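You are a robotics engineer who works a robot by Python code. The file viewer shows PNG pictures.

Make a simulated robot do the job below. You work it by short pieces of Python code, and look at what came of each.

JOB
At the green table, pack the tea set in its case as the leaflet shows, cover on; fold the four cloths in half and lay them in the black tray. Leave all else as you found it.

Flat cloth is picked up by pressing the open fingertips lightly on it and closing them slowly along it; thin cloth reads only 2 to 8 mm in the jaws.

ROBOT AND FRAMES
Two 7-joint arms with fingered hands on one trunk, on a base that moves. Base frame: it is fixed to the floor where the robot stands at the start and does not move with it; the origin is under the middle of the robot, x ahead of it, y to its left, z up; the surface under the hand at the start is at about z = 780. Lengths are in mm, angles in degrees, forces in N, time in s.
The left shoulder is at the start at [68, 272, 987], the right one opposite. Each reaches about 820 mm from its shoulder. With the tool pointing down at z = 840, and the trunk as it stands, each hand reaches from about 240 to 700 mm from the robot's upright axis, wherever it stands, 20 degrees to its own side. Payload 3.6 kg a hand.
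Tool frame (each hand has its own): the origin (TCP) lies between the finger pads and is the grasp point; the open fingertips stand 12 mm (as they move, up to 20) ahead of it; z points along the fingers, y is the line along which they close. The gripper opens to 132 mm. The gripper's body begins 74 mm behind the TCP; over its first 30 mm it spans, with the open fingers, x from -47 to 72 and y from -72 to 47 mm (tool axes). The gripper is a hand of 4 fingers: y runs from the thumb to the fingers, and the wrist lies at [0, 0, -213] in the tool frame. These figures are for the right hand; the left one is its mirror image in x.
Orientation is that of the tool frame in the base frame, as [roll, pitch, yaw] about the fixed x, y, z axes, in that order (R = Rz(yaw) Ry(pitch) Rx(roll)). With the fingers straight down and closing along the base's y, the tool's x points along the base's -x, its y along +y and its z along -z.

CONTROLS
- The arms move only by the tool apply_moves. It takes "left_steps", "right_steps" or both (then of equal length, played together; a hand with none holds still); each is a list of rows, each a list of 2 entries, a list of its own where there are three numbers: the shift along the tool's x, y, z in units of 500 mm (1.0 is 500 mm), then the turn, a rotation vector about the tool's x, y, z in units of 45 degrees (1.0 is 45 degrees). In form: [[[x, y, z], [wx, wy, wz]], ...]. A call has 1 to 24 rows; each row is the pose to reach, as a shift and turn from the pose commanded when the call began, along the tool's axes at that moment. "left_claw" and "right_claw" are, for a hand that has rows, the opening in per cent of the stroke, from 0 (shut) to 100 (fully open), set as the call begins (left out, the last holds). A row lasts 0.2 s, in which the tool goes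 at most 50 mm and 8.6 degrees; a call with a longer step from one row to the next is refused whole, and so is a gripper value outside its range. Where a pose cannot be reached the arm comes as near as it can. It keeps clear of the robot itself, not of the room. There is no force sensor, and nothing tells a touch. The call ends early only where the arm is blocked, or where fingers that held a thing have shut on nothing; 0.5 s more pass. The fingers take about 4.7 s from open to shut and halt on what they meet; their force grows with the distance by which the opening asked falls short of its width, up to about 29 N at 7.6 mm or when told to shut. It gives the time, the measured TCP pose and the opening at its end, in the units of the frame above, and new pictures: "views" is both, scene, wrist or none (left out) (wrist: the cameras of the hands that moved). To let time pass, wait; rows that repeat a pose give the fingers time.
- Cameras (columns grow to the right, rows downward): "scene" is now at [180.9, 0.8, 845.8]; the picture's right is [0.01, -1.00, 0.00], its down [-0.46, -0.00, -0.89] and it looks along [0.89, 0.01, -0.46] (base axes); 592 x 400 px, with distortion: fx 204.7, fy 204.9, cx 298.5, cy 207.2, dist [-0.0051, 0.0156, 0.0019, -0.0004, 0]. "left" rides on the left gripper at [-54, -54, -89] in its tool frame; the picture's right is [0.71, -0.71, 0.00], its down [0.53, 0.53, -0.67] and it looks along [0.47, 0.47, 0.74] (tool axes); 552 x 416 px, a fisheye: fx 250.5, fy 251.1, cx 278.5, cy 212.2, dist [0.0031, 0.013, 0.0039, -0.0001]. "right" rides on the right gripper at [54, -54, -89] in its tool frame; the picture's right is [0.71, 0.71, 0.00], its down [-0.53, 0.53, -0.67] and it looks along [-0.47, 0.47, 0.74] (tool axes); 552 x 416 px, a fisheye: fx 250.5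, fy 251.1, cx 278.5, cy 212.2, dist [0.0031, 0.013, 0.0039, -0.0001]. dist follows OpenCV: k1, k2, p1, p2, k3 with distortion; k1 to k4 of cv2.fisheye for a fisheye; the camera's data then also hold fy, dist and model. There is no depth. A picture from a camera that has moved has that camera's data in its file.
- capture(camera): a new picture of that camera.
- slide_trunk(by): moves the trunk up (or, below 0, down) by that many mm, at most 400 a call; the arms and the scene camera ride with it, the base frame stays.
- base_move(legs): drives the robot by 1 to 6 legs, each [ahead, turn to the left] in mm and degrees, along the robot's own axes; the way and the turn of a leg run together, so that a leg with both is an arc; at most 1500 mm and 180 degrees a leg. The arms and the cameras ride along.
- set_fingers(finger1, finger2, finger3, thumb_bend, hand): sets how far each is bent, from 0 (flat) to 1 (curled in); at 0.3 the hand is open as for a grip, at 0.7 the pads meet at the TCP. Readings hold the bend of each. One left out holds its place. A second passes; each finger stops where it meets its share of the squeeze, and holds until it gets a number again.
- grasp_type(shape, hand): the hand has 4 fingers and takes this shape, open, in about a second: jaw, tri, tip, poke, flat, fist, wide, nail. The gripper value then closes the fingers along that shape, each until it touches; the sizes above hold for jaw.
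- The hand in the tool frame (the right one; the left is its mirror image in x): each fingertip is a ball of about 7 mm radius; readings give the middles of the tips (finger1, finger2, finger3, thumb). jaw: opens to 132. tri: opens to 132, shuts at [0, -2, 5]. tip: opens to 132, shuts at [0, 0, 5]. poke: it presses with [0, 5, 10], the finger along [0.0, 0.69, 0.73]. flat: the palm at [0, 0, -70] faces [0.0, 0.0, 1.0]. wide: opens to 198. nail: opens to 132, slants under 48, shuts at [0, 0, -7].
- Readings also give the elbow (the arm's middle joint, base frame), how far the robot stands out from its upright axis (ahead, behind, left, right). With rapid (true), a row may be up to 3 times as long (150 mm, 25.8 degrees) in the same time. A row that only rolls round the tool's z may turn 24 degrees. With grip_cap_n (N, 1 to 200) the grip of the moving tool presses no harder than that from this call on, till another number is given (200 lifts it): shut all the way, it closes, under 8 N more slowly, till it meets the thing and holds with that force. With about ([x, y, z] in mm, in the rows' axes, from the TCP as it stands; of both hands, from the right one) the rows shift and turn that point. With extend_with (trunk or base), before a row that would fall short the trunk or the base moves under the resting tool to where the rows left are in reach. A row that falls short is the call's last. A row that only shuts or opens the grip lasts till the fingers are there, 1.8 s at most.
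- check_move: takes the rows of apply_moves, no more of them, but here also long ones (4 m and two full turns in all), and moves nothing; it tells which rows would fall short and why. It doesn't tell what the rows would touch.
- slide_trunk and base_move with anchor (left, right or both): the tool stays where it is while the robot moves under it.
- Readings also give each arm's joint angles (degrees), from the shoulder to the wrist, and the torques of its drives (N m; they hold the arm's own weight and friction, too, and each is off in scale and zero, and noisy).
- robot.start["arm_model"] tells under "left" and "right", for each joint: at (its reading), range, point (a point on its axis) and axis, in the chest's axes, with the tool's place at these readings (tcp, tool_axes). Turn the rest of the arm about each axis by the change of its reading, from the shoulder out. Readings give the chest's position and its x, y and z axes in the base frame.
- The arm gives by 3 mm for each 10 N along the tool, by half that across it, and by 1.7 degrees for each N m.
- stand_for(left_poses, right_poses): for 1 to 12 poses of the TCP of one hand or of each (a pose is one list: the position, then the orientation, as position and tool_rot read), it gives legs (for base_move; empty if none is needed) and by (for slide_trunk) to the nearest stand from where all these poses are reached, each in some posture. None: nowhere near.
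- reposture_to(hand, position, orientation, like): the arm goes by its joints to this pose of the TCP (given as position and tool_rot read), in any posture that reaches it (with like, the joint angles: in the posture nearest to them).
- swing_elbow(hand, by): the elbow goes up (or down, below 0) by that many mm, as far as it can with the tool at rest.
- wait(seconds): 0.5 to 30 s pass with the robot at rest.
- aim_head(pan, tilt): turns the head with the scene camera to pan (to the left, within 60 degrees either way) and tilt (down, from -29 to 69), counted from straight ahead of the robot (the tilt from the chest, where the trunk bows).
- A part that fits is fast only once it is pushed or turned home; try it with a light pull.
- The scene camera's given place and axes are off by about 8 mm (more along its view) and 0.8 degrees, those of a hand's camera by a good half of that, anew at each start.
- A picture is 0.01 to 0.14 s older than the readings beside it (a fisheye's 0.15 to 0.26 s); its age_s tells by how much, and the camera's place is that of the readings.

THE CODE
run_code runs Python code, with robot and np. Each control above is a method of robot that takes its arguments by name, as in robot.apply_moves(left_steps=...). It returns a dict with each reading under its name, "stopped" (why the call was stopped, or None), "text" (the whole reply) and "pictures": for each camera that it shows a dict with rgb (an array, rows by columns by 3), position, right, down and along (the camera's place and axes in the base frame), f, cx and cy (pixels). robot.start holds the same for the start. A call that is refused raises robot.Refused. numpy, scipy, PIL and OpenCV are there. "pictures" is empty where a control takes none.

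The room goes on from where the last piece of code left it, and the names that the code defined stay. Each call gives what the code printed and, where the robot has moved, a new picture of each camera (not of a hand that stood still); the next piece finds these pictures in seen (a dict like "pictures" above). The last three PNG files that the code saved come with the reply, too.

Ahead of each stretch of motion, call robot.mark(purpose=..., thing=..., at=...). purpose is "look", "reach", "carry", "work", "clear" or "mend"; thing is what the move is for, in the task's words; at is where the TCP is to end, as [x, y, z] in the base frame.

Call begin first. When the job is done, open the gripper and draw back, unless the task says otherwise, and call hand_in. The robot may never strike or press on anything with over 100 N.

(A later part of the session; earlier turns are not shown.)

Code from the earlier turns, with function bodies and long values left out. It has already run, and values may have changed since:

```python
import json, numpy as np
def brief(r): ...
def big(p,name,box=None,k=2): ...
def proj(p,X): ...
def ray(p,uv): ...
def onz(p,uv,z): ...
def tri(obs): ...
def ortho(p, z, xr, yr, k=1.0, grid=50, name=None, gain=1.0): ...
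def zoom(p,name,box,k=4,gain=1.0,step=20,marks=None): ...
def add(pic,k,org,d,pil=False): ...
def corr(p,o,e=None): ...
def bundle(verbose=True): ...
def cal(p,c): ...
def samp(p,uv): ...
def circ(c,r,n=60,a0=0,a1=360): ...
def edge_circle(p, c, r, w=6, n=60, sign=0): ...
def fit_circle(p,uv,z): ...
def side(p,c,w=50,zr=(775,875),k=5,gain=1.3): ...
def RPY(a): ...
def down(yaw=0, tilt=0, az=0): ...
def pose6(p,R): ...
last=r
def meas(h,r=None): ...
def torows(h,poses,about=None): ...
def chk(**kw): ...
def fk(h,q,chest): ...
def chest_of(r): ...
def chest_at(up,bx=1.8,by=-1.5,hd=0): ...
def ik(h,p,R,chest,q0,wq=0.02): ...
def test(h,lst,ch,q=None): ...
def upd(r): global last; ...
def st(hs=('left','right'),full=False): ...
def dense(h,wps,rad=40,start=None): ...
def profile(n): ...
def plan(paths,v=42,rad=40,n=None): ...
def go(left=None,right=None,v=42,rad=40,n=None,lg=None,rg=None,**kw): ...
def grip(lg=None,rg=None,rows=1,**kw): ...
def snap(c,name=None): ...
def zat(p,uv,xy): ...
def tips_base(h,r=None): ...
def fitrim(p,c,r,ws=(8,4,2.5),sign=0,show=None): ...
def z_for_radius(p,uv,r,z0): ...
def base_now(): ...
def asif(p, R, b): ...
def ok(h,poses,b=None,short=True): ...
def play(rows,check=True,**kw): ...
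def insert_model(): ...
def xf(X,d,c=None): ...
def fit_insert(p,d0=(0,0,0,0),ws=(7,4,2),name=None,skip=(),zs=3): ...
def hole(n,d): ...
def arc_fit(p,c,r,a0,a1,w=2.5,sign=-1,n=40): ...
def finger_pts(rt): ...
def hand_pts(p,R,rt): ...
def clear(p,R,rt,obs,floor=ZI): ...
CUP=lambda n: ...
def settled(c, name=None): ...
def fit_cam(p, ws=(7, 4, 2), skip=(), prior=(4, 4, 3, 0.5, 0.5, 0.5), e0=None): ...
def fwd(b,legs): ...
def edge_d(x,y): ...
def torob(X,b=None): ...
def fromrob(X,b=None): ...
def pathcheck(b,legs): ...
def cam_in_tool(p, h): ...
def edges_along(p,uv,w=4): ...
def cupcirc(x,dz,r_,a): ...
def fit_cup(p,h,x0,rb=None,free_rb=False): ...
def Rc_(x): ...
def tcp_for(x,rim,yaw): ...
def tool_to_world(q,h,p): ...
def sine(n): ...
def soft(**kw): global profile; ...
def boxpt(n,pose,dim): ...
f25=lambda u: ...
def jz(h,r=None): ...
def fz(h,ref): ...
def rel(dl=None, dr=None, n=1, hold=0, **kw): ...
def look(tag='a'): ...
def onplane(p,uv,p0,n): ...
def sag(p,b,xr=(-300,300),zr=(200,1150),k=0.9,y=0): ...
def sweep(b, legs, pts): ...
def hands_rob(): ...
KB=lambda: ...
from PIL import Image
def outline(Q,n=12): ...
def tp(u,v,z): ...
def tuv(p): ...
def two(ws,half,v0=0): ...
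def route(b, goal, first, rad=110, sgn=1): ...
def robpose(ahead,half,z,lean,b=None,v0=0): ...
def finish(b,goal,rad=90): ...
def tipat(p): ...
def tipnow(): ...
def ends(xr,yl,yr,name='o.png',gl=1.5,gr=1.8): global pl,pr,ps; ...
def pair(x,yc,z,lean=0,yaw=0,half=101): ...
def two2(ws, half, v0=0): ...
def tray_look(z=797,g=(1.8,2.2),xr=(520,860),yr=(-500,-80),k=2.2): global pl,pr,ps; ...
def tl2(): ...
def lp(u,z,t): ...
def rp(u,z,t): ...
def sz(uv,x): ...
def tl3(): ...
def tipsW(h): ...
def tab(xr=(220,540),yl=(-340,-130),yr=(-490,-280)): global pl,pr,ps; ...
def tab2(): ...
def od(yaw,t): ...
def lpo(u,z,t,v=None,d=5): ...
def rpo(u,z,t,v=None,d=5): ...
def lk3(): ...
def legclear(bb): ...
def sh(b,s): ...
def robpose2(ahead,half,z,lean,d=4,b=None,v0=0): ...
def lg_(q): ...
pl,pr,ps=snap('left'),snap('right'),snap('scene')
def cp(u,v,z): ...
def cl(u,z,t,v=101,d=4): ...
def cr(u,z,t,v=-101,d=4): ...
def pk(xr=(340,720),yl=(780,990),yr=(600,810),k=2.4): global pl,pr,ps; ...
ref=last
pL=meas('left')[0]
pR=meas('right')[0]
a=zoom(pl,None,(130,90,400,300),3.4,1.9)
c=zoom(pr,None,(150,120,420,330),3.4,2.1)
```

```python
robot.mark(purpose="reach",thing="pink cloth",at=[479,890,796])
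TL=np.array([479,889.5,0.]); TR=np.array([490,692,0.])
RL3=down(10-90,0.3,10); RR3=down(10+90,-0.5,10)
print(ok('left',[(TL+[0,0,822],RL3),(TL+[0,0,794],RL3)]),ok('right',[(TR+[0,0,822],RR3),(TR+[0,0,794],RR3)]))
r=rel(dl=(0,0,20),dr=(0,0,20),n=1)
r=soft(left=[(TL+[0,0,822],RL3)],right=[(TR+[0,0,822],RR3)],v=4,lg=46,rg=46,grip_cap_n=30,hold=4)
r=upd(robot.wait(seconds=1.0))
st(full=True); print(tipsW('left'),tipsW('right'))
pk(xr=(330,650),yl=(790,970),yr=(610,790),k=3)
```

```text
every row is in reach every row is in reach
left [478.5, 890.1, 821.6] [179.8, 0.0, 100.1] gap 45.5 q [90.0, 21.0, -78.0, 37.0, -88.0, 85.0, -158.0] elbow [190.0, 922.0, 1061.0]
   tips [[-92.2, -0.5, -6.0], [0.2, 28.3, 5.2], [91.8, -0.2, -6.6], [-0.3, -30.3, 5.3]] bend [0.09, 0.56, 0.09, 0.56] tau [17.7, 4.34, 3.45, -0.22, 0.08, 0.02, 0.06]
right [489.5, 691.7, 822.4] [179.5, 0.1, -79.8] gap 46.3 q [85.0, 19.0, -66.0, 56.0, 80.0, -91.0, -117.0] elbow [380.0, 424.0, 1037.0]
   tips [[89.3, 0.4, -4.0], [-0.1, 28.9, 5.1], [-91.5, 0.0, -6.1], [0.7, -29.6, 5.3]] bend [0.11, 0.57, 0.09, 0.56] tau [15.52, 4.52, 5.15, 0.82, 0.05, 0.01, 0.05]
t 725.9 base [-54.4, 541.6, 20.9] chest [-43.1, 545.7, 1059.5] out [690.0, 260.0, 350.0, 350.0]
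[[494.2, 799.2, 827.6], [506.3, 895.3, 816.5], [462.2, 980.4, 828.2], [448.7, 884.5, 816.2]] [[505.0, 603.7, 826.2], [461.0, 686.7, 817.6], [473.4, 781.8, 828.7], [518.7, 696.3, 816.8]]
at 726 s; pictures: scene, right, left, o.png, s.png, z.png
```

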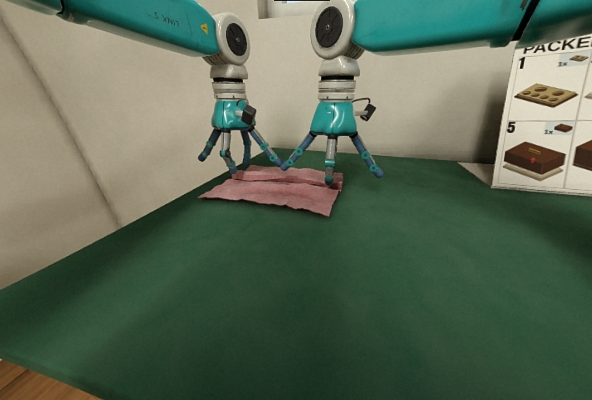

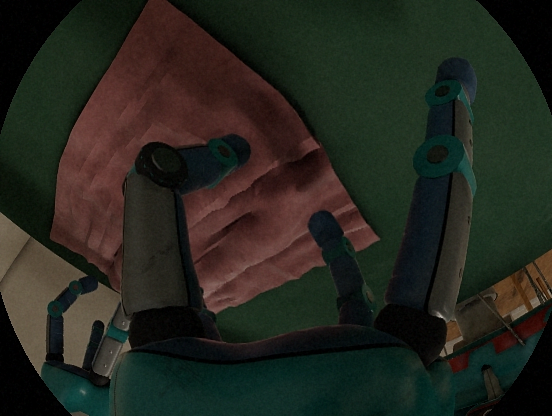

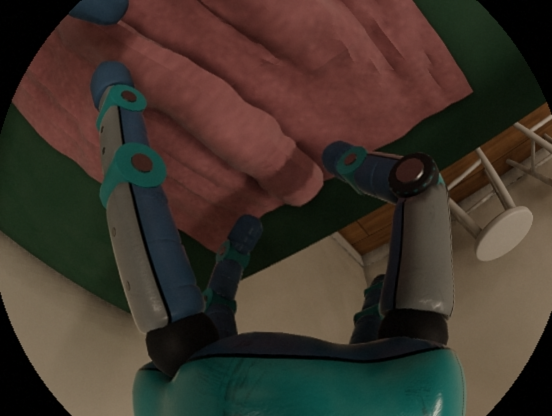

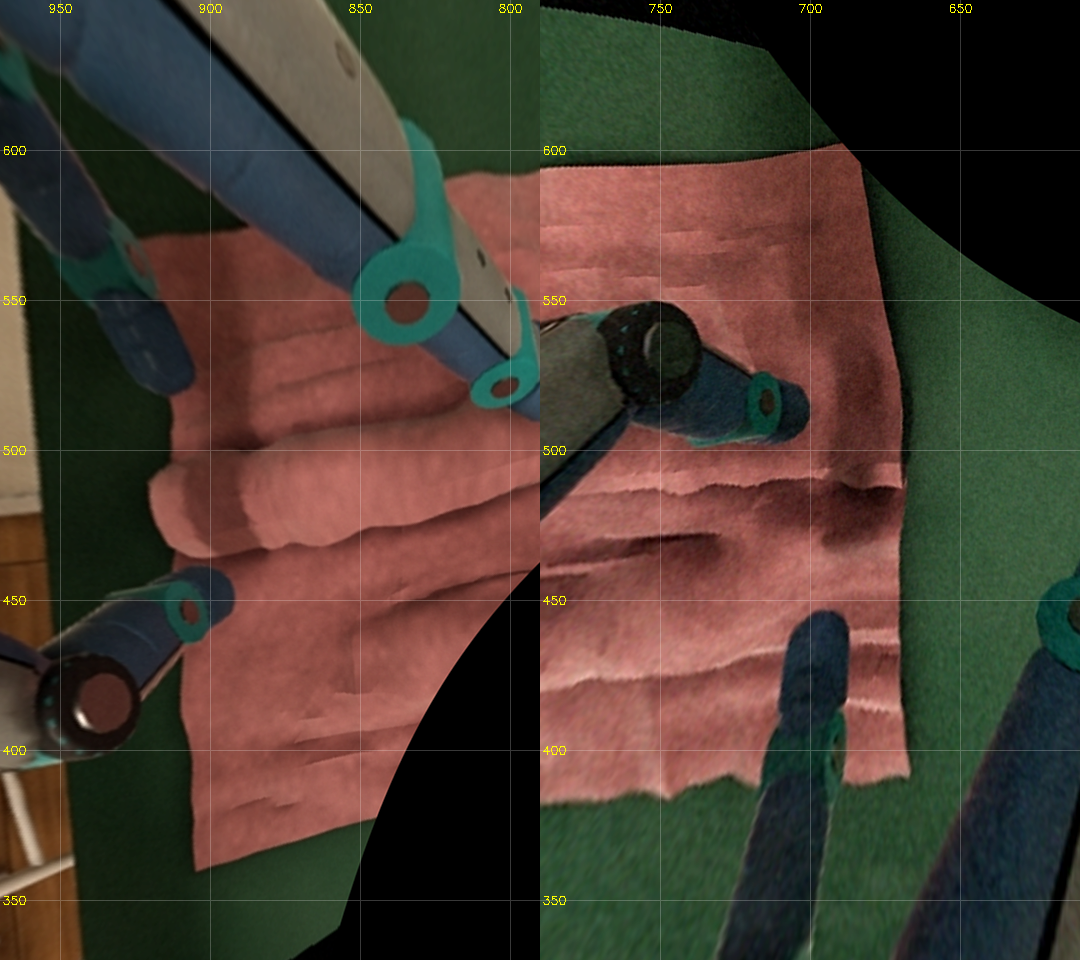

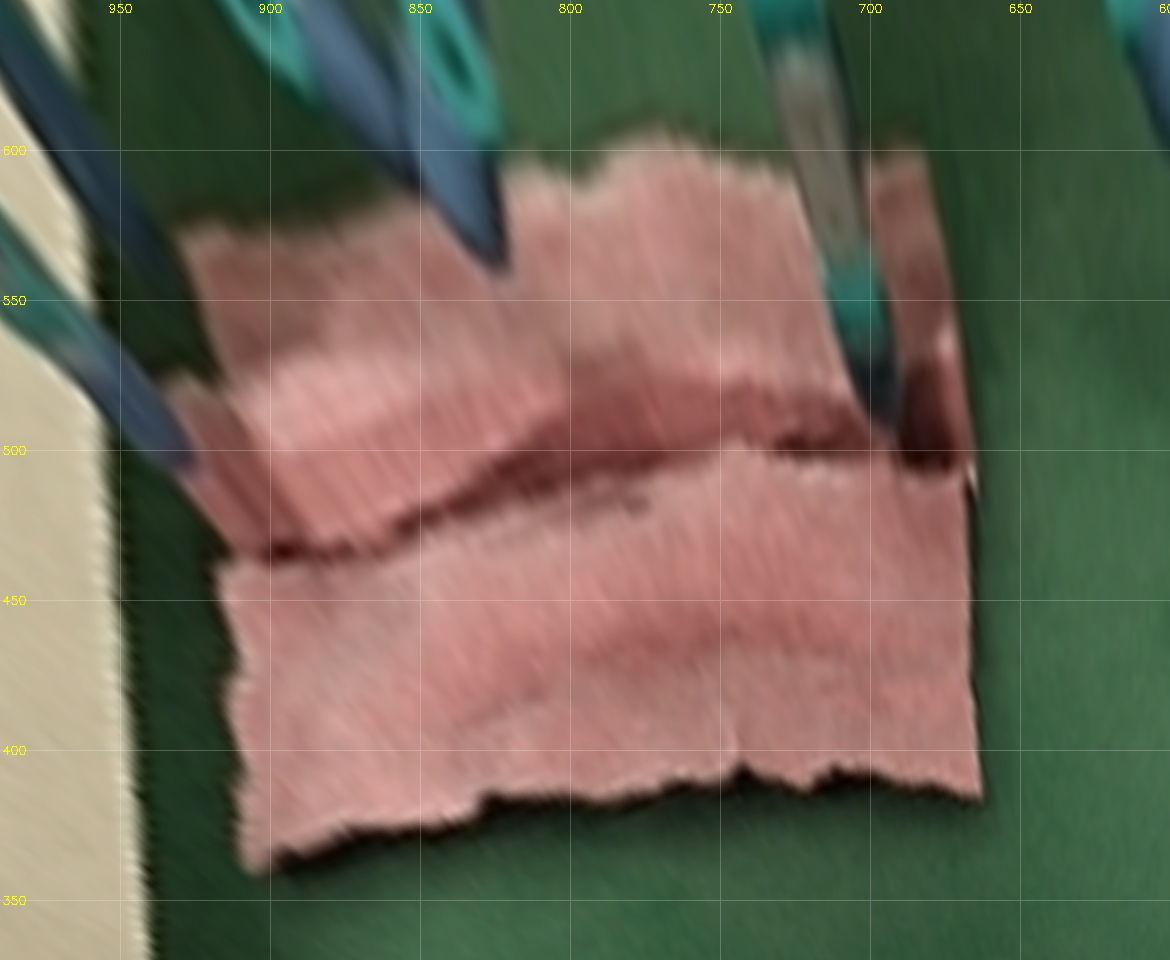

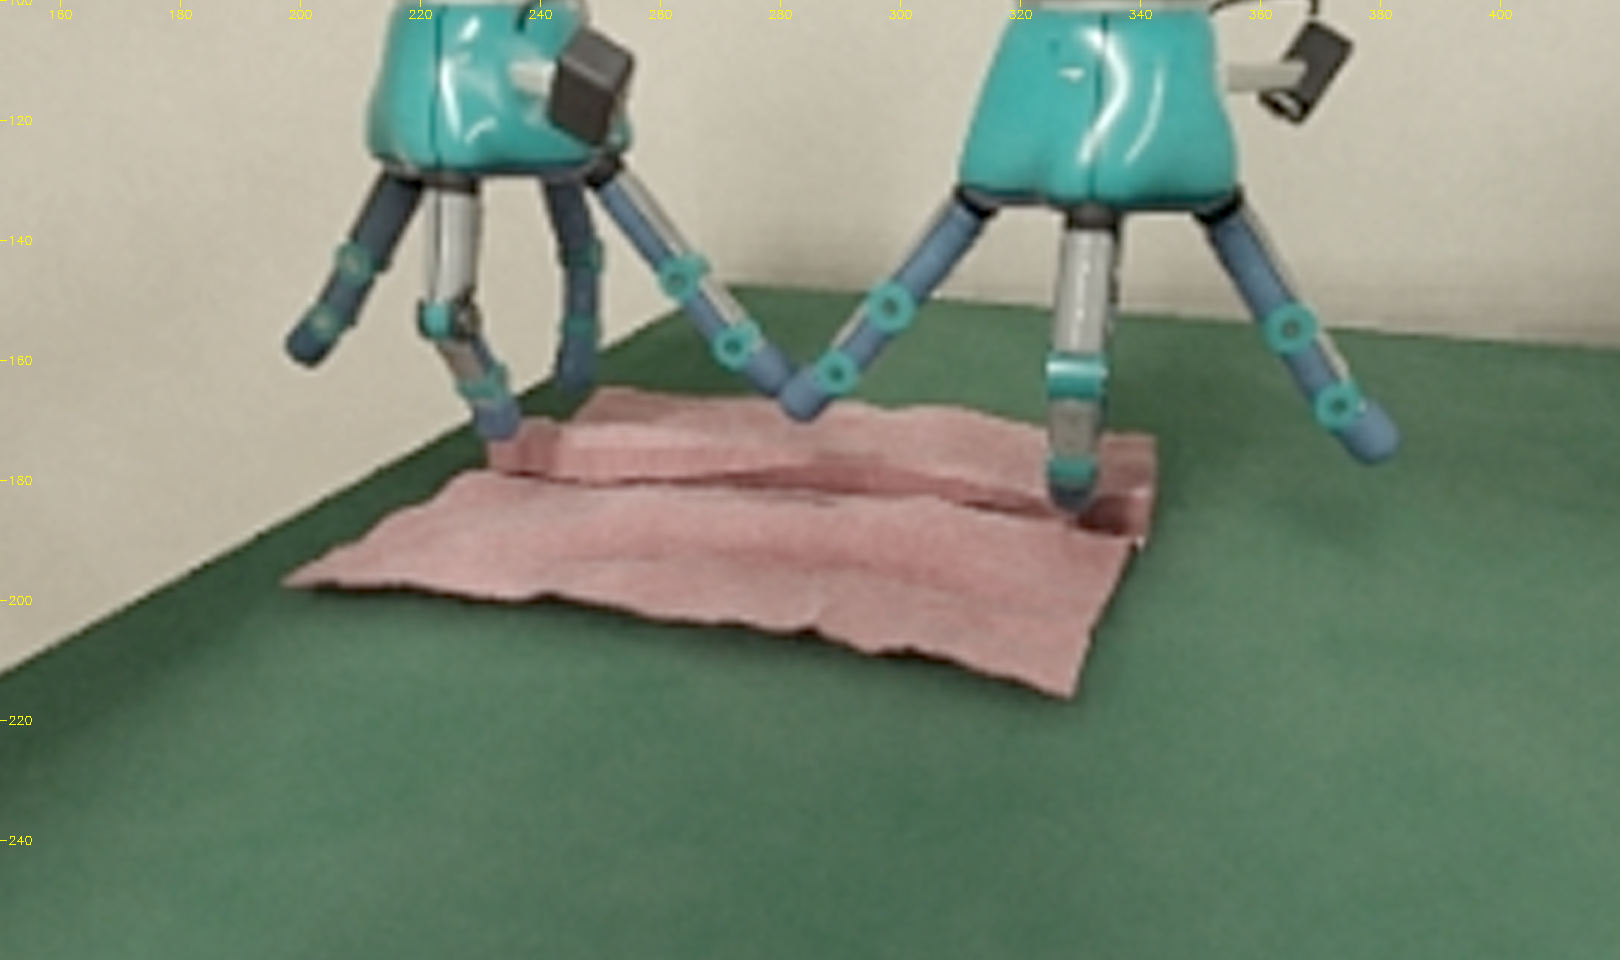

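```python
TL=np.array([478,888.5,0.]); TR=np.array([498,693,0.])
RL3=down(11-90,2,11); RR3=down(11+90,0,11)
r=soft(left=[(TL+[0,0,803],RL3)],right=[(TR+[0,0,804],RR3)],v=10)
ref=last
pL=meas('left')[0]; pR=meas('right')[0]
r=rel(dl=TL+[0,0,794.8]-pL,dr=TR+[0,0,795.8]-pR,n=3)
print(fz('left',ref),fz('right',ref)); print(tipsW('left'),tipsW('right'))
robot.mark(purpose="work",thing="pink cloth",at=[478,888,795])
r=rel(dl=(0,0,-0.5),dr=(0,0,-0.5),n=1,hold=3,left_claw=22/1.32,right_claw=22/1.32,grip_cap_n=7)
st(full=True); print(fz('left',ref),fz('right',ref)); print(tipsW('left'),tipsW('right'))
pk(xr=(330,650),yl=(790,970),yr=(610,790),k=3)
```

```text
3.5 1.2
[[494.4, 797.8, 802.0], [506.0, 894.1, 792.1], [460.8, 978.7, 803.6], [448.5, 882.8, 790.3]] [[513.7, 605.6, 801.0], [469.1, 688.1, 791.4], [480.5, 783.3, 802.1], [526.7, 698.2, 791.2]]
left [478.5, 888.6, 794.7] [178.3, -0.3, 100.6] gap 18.1 q [88.0, 21.0, -79.0, 40.0, -89.0, 81.0, -155.0] elbow [187.0, 927.0, 1047.0]
   tips [[-81.1, -0.1, 0.7], [-0.3, 8.7, 2.3], [80.6, 0.0, 1.2], [0.1, -12.6, 3.4]] bend [0.22, 0.7, 0.22, 0.64] tau [17.58, 4.8, 3.83, -0.21, 0.09, 0.1, 0.05]
right [497.8, 693.5, 795.9] [-180.0, -0.3, -79.4] gap 18.3 q [84.0, 17.0, -67.0, 51.0, 78.0, -89.0, -120.0] elbow [374.0, 432.0, 1025.0]
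   tips [[85.6, 0.2, -0.8], [-0.2, 12.1, 3.0], [-89.2, 0.3, -3.2], [0.4, -12.6, 4.2]] bend [0.17, 0.68, 0.13, 0.65] tau [15.46, 4.21, 4.8, 0.83, 0.09, 0.04, 0.06]
t 729.5 base [-54.4, 541.6, 20.9] chest [-43.2, 545.7, 1059.6] out [680.0, 260.0, 350.0, 350.0]
0.6 0.8
[[493.3, 808.9, 793.6], [487.2, 889.9, 792.7], [463.7, 967.8, 793.9], [466.2, 886.4, 790.9]] [[513.3, 609.3, 797.1], [485.9, 691.5, 792.9], [481.1, 781.1, 798.6], [510.3, 695.4, 791.7]]
at 730 s; pictures: scene, right, left, o.png, s.png, z.png
```

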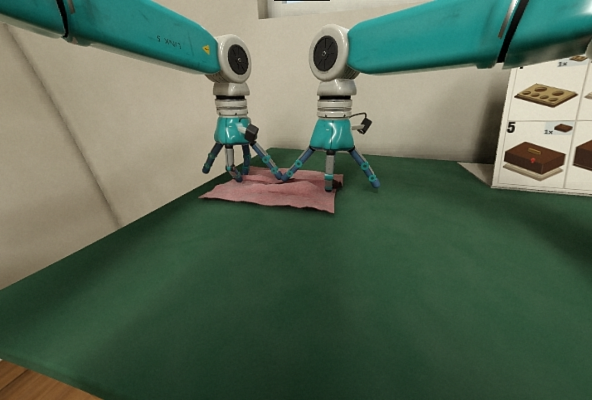

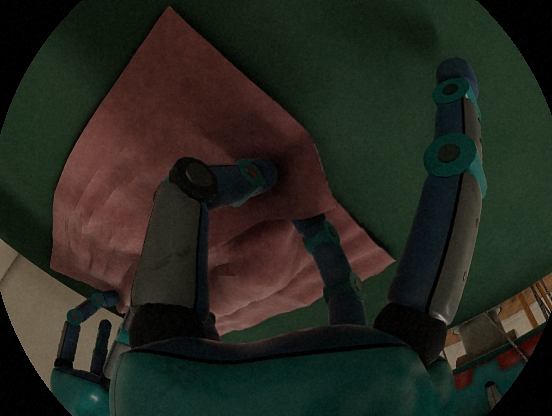

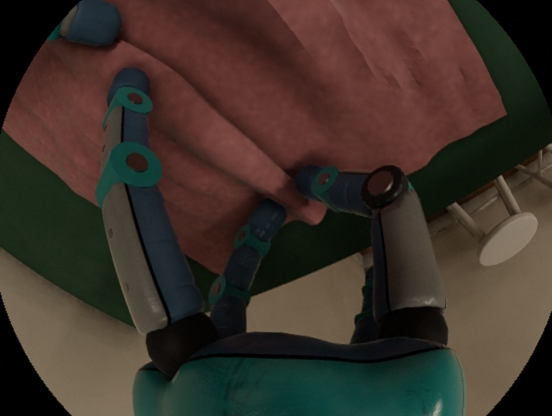

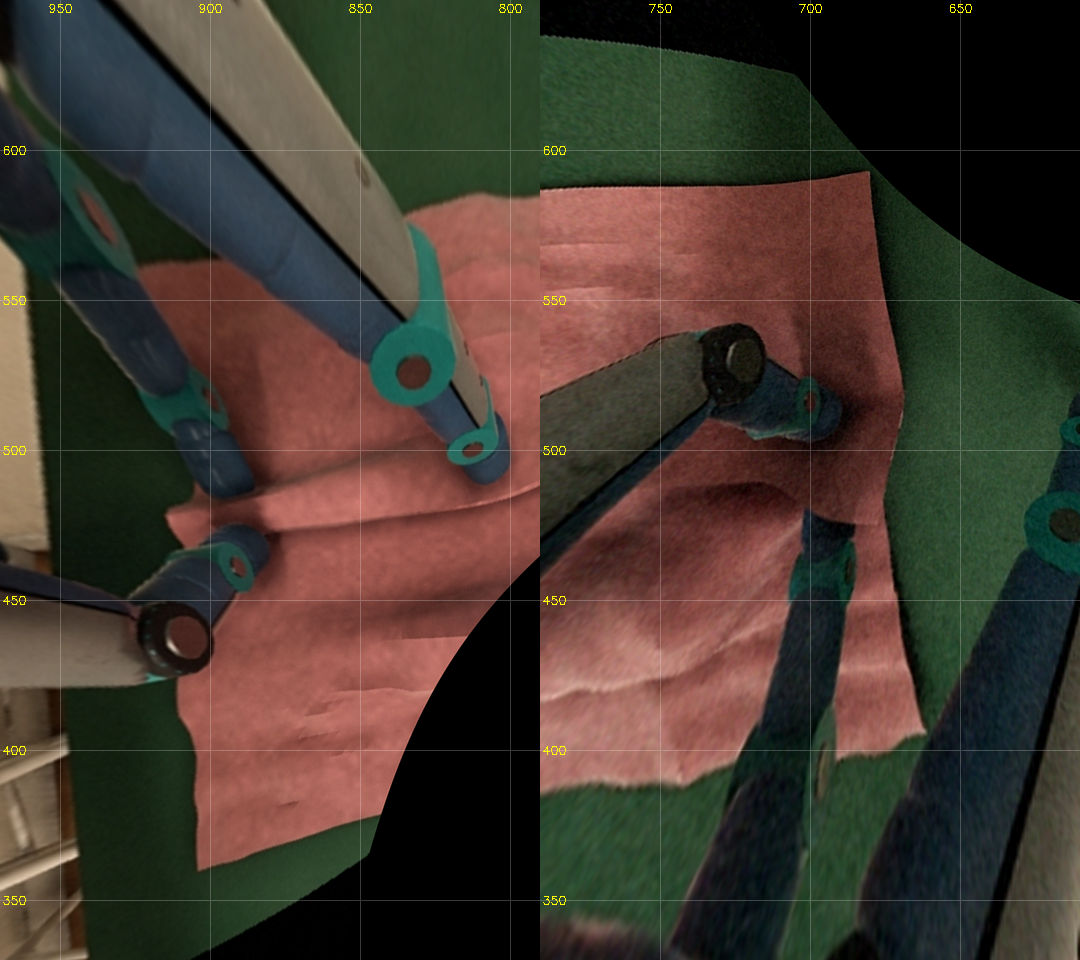

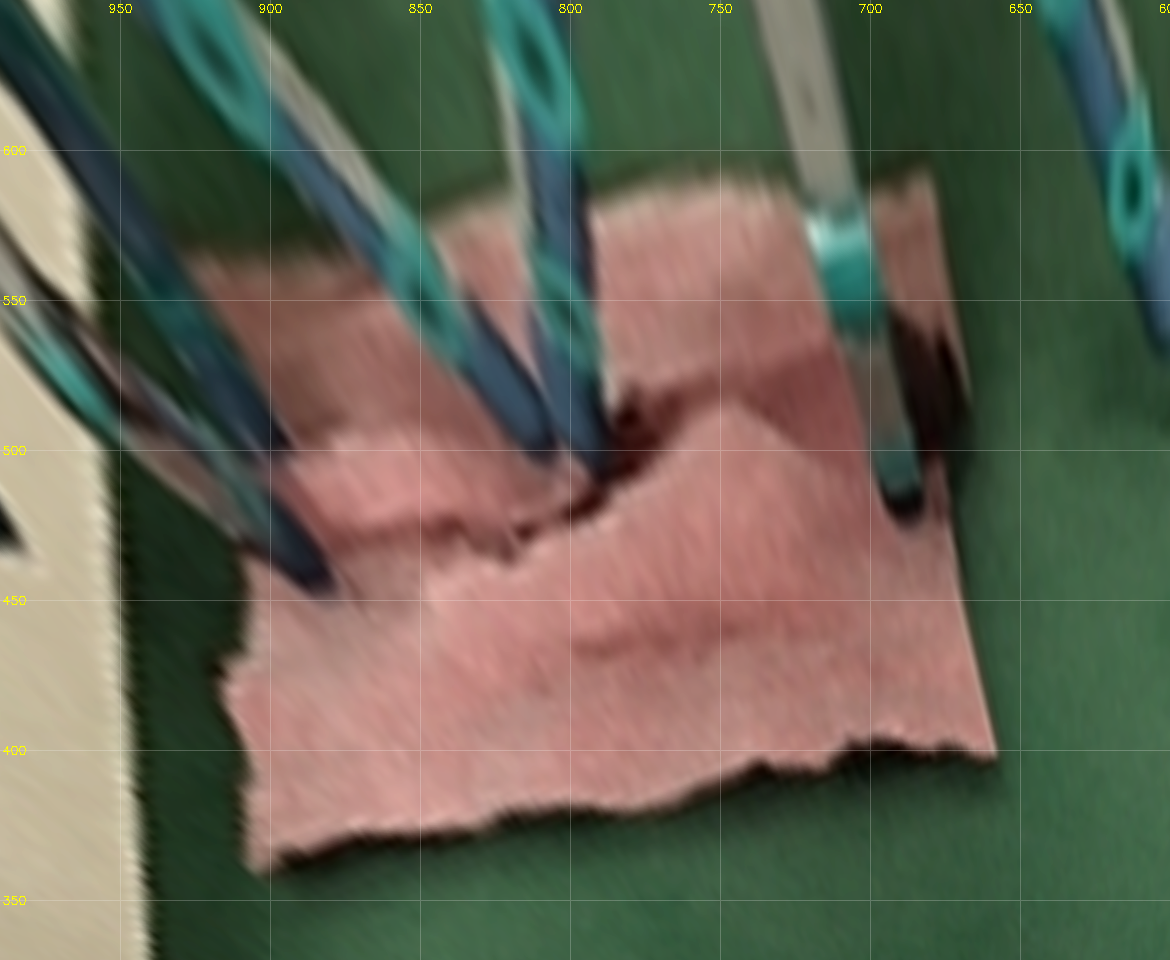

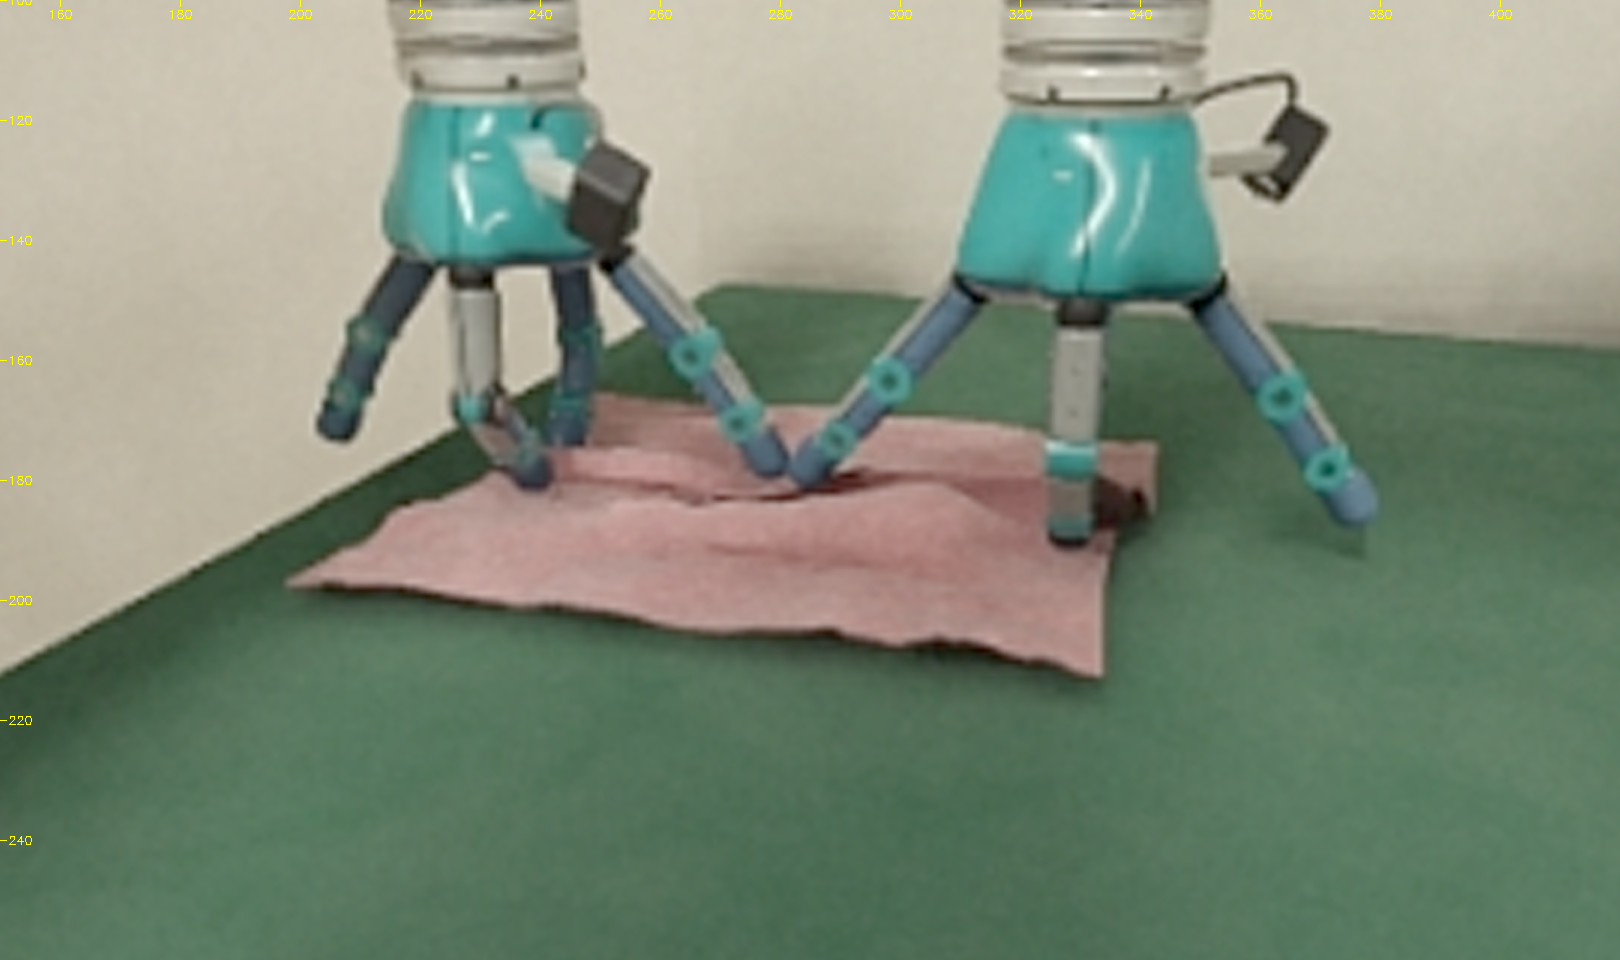

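```python
r=rel(dl=(0,0,-0.8),dr=(0,0,-0.5),n=1,hold=4,left_claw=0,right_claw=0,grip_cap_n=7)
st(full=True); print(tipsW('left'),tipsW('right'))
r=rel(dl=(-3,0,35),dr=(-3,0,35),n=4,hold=1)
st(full=True)
pl,pr,ps=look(); zoom(ps,'z.png',(170,110,400,240),8,1.4,step=10)
```

```text
left [478.1, 888.1, 794.5] [178.3, -0.2, 100.6] gap 11.8 q [88.0, 21.0, -79.0, 40.0, -89.0, 81.0, -155.0] elbow [187.0, 927.0, 1047.0]
   tips [[-77.1, -0.2, 4.1], [-1.0, 3.5, 0.7], [76.2, -0.7, 4.0], [-0.1, -9.0, 2.9]] bend [0.26, 0.73, 0.26, 0.66] tau [16.47, 5.11, 3.14, -0.39, -0.18, -0.07, 0.01]
right [497.6, 693.5, 795.8] [-180.0, -0.3, -79.3] gap 11.3 q [84.0, 17.0, -67.0, 51.0, 78.0, -88.0, -120.0] elbow [374.0, 432.0, 1025.0]
   tips [[81.5, -0.4, 2.1], [-0.4, 7.0, 1.4], [-85.6, -0.2, 0.1], [0.1, -7.5, 3.7]] bend [0.19, 0.71, 0.17, 0.67] tau [15.34, 4.35, 4.62, 0.94, 0.11, -0.12, 0.07]
t 731.5 base [-54.4, 541.6, 20.9] chest [-43.4, 545.6, 1059.6] out [670.0, 260.0, 350.0, 350.0]
[[492.2, 812.3, 790.1], [481.7, 887.8, 793.9], [463.5, 962.9, 790.7], [469.4, 886.4, 791.3]] [[513.1, 613.5, 794.1], [490.6, 692.6, 794.4], [481.9, 777.6, 795.3], [505.0, 694.8, 792.1]]
left [475.5, 888.0, 828.7] [178.3, -0.3, 100.6] gap 11.7 q [90.0, 24.0, -78.0, 44.0, -88.0, 84.0, -153.0] elbow [184.0, 938.0, 1066.0]
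   tips [[-75.9, 0.2, 4.5], [-1.0, 3.5, 0.7], [76.2, -0.7, 4.0], [-0.1, -9.0, 2.9]] bend [0.27, 0.73, 0.26, 0.66] tau [17.79, 4.34, 3.93, -0.46, 0.09, 0.05, 0.04]
right [494.6, 693.4, 830.3] [-180.0, -0.3, -79.3] gap 11.1 q [86.0, 19.0, -65.0, 54.0, 80.0, -92.0, -118.0] elbow [379.0, 428.0, 1041.0]
   tips [[79.9, -0.1, 2.6], [-0.3, 5.7, 2.0], [-85.6, -0.2, 0.1], [0.1, -7.5, 3.7]] bend [0.21, 0.71, 0.17, 0.67] tau [15.64, 4.86, 5.06, 0.77, 0.06, 0.02, 0.04]
t 732.8 base [-54.4, 541.6, 20.9] chest [-43.0, 545.7, 1059.5] out [670.0, 260.0, 360.0, 350.0]
at 733 s; pictures: scene, right, left, a.png, z.png
```

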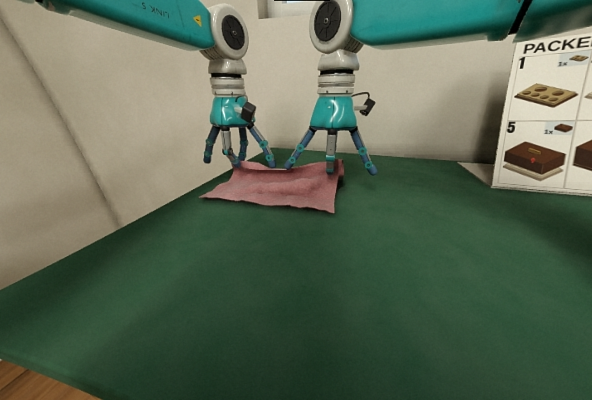

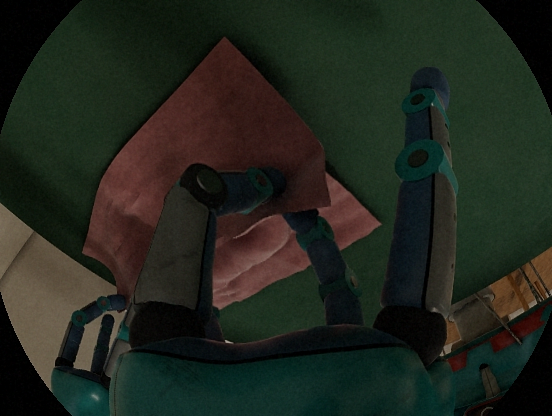

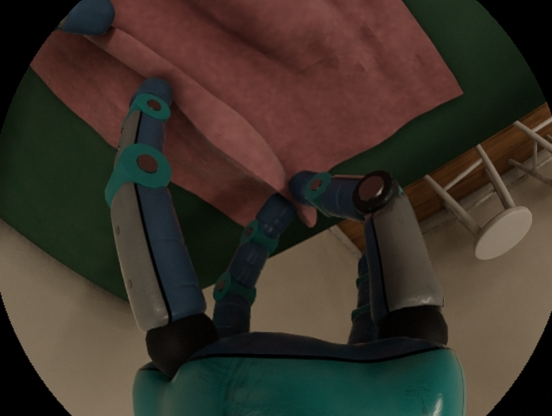

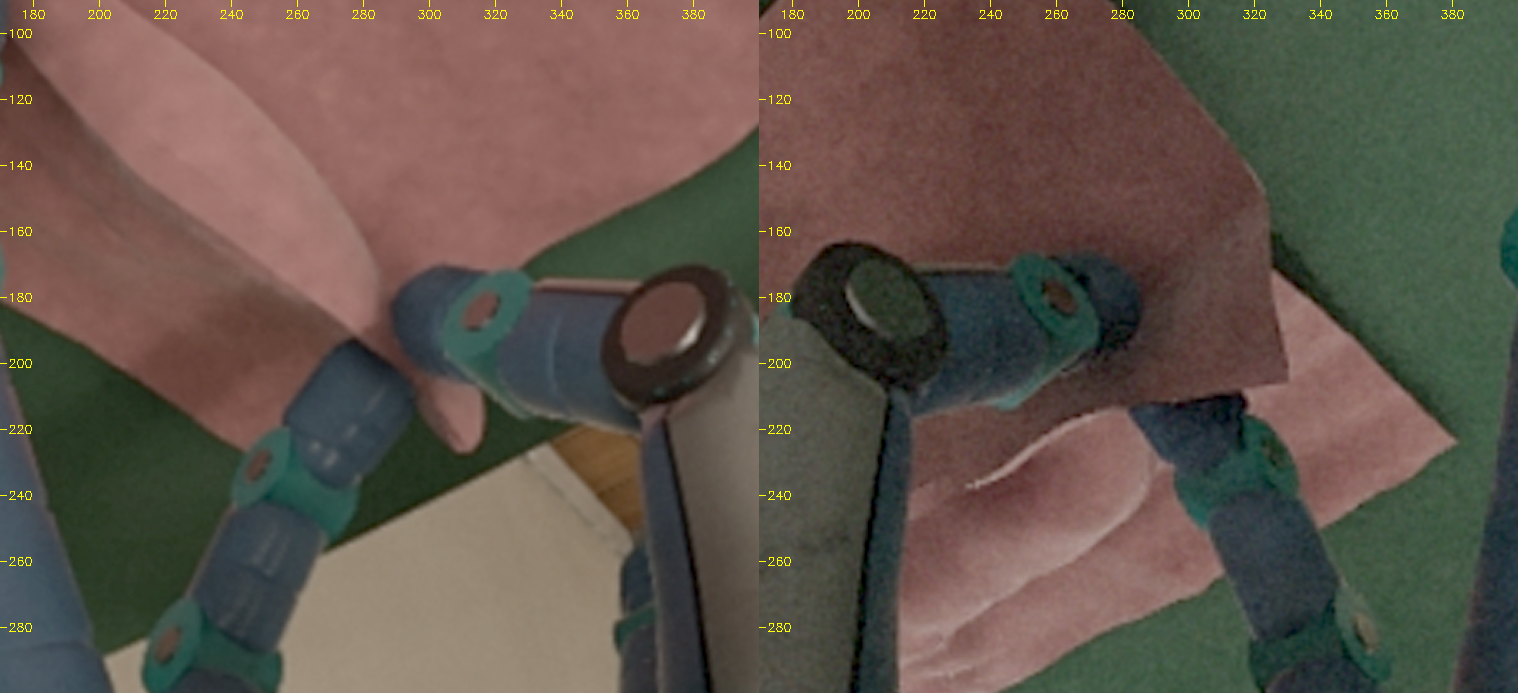

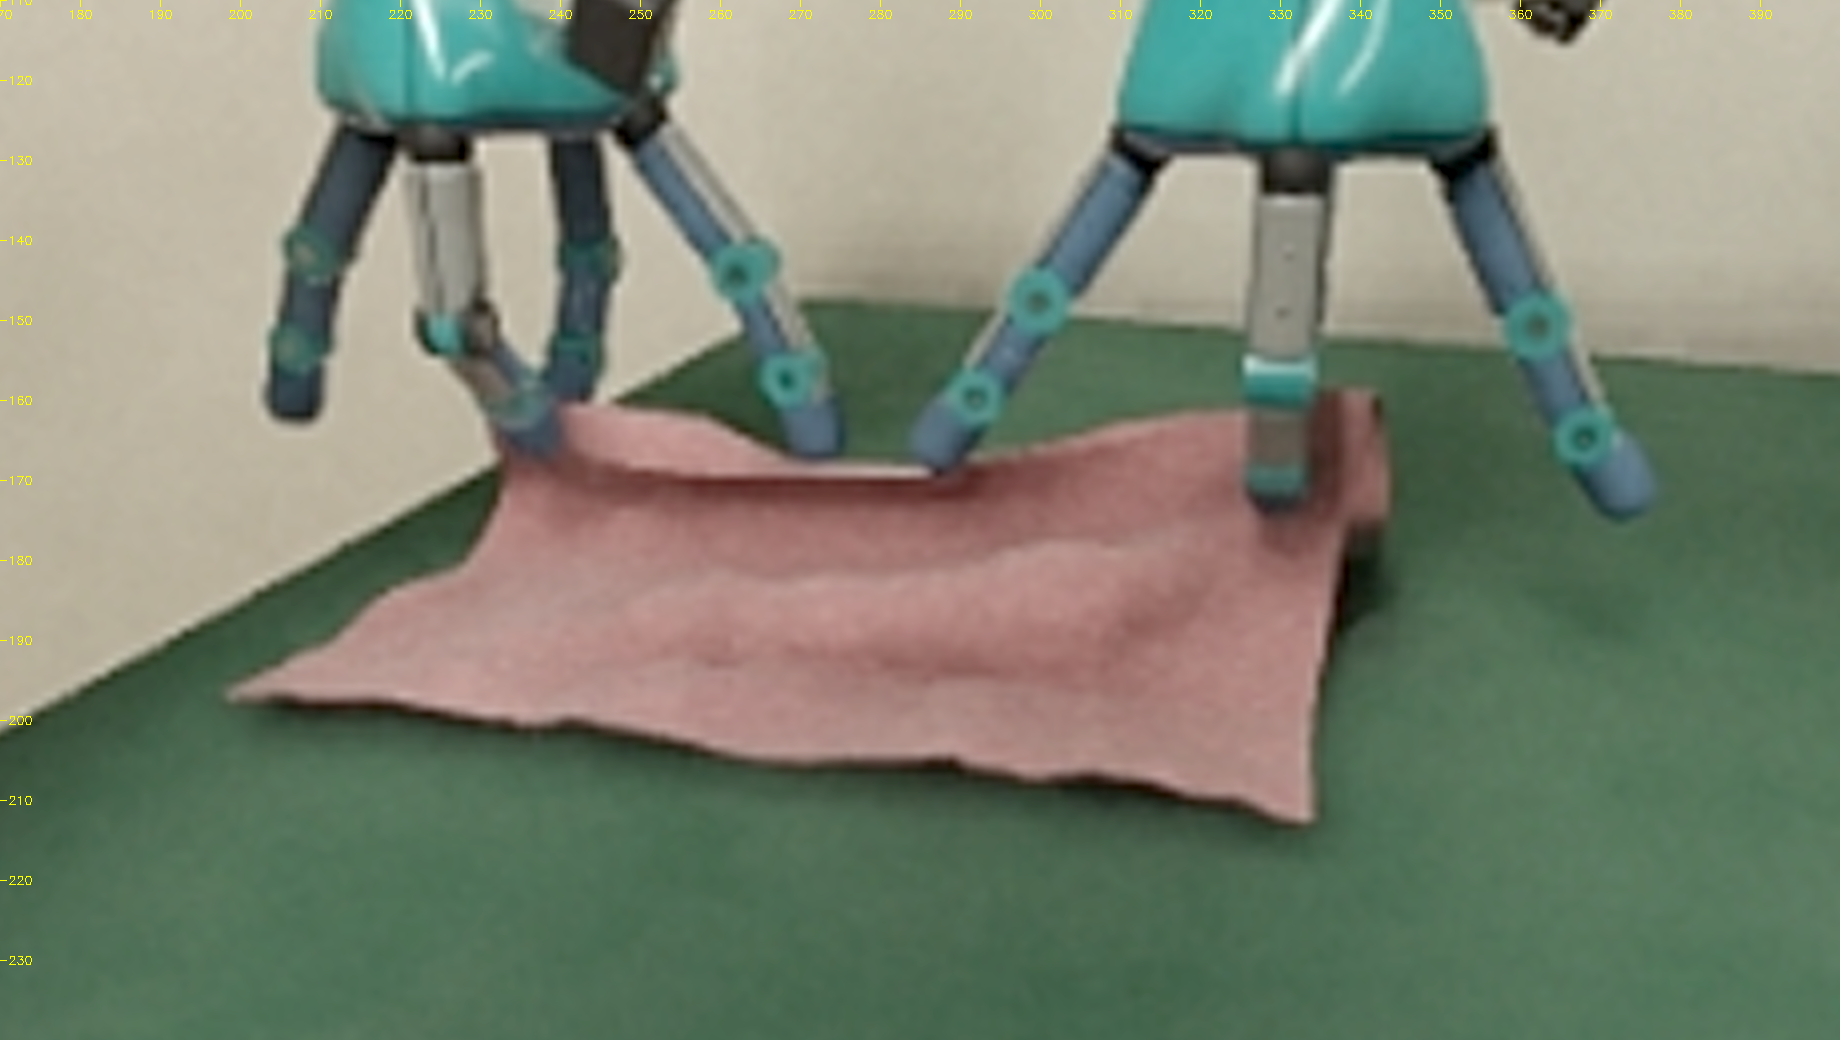

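```python
pL=meas('left')[0]; pR=meas('right')[0]
a,c=robpose2(450,98.5,1035,10,d=5)
robot.mark(purpose="work",thing="pink cloth",at=a[0].tolist())
L=[(pL+[-10,-2,70],down(10.6-90,3,10)),(pL+[-40,-18,130],down(12-90,5,10)),a]
R=[(pR+[-10,-2,70],down(10.6+90,2,10)),(pR+[-35,-18,130],down(12+90,5,10)),c]
s1,s2=ok('left',L),ok('right',R); print(s1,s2)
if 'short' not in s1+s2:
    r=soft(left=L,right=R,v=24,rad=35)
    r=upd(robot.wait(seconds=0.6)); st(full=True)
    pl,pr,ps=look(); zoom(ps,'z.png',(170,0,450,170),6,1.4)
```

```text
every row is in reach every row is in reach
left [329.8, 793.9, 1034.3] [170.1, 1.1, 116.0] gap 11.7 q [108.0, 47.0, -68.0, 100.0, -78.0, 96.0, -98.0] elbow [119.0, 1005.0, 1193.0]
   tips [[-75.9, 0.2, 4.5], [-1.0, 3.5, 0.7], [76.2, -0.7, 4.0], [-0.1, -9.0, 2.9]] bend [0.27, 0.72, 0.26, 0.66] tau [13.45, 3.99, 5.43, -1.43, -0.08, 0.09, 0.07]
right [401.9, 609.5, 1034.5] [-170.1, -0.8, -63.9] gap 11.2 q [102.0, 45.0, -61.0, 99.0, 98.0, -102.0, -107.0] elbow [394.0, 318.0, 1168.0]
   tips [[80.8, -0.2, 1.8], [-0.3, 5.7, 2.0], [-85.6, -0.2, 0.1], [0.1, -7.5, 3.7]] bend [0.2, 0.71, 0.17, 0.67] tau [12.68, 3.85, 5.92, -1.08, -0.09, -0.04, 0.03]
t 737.7 base [-54.4, 541.6, 20.9] chest [-43.2, 545.9, 1058.8] out [520.0, 260.0, 430.0, 430.0]
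at 738 s; pictures: scene, right, left, a.png, z.png
```

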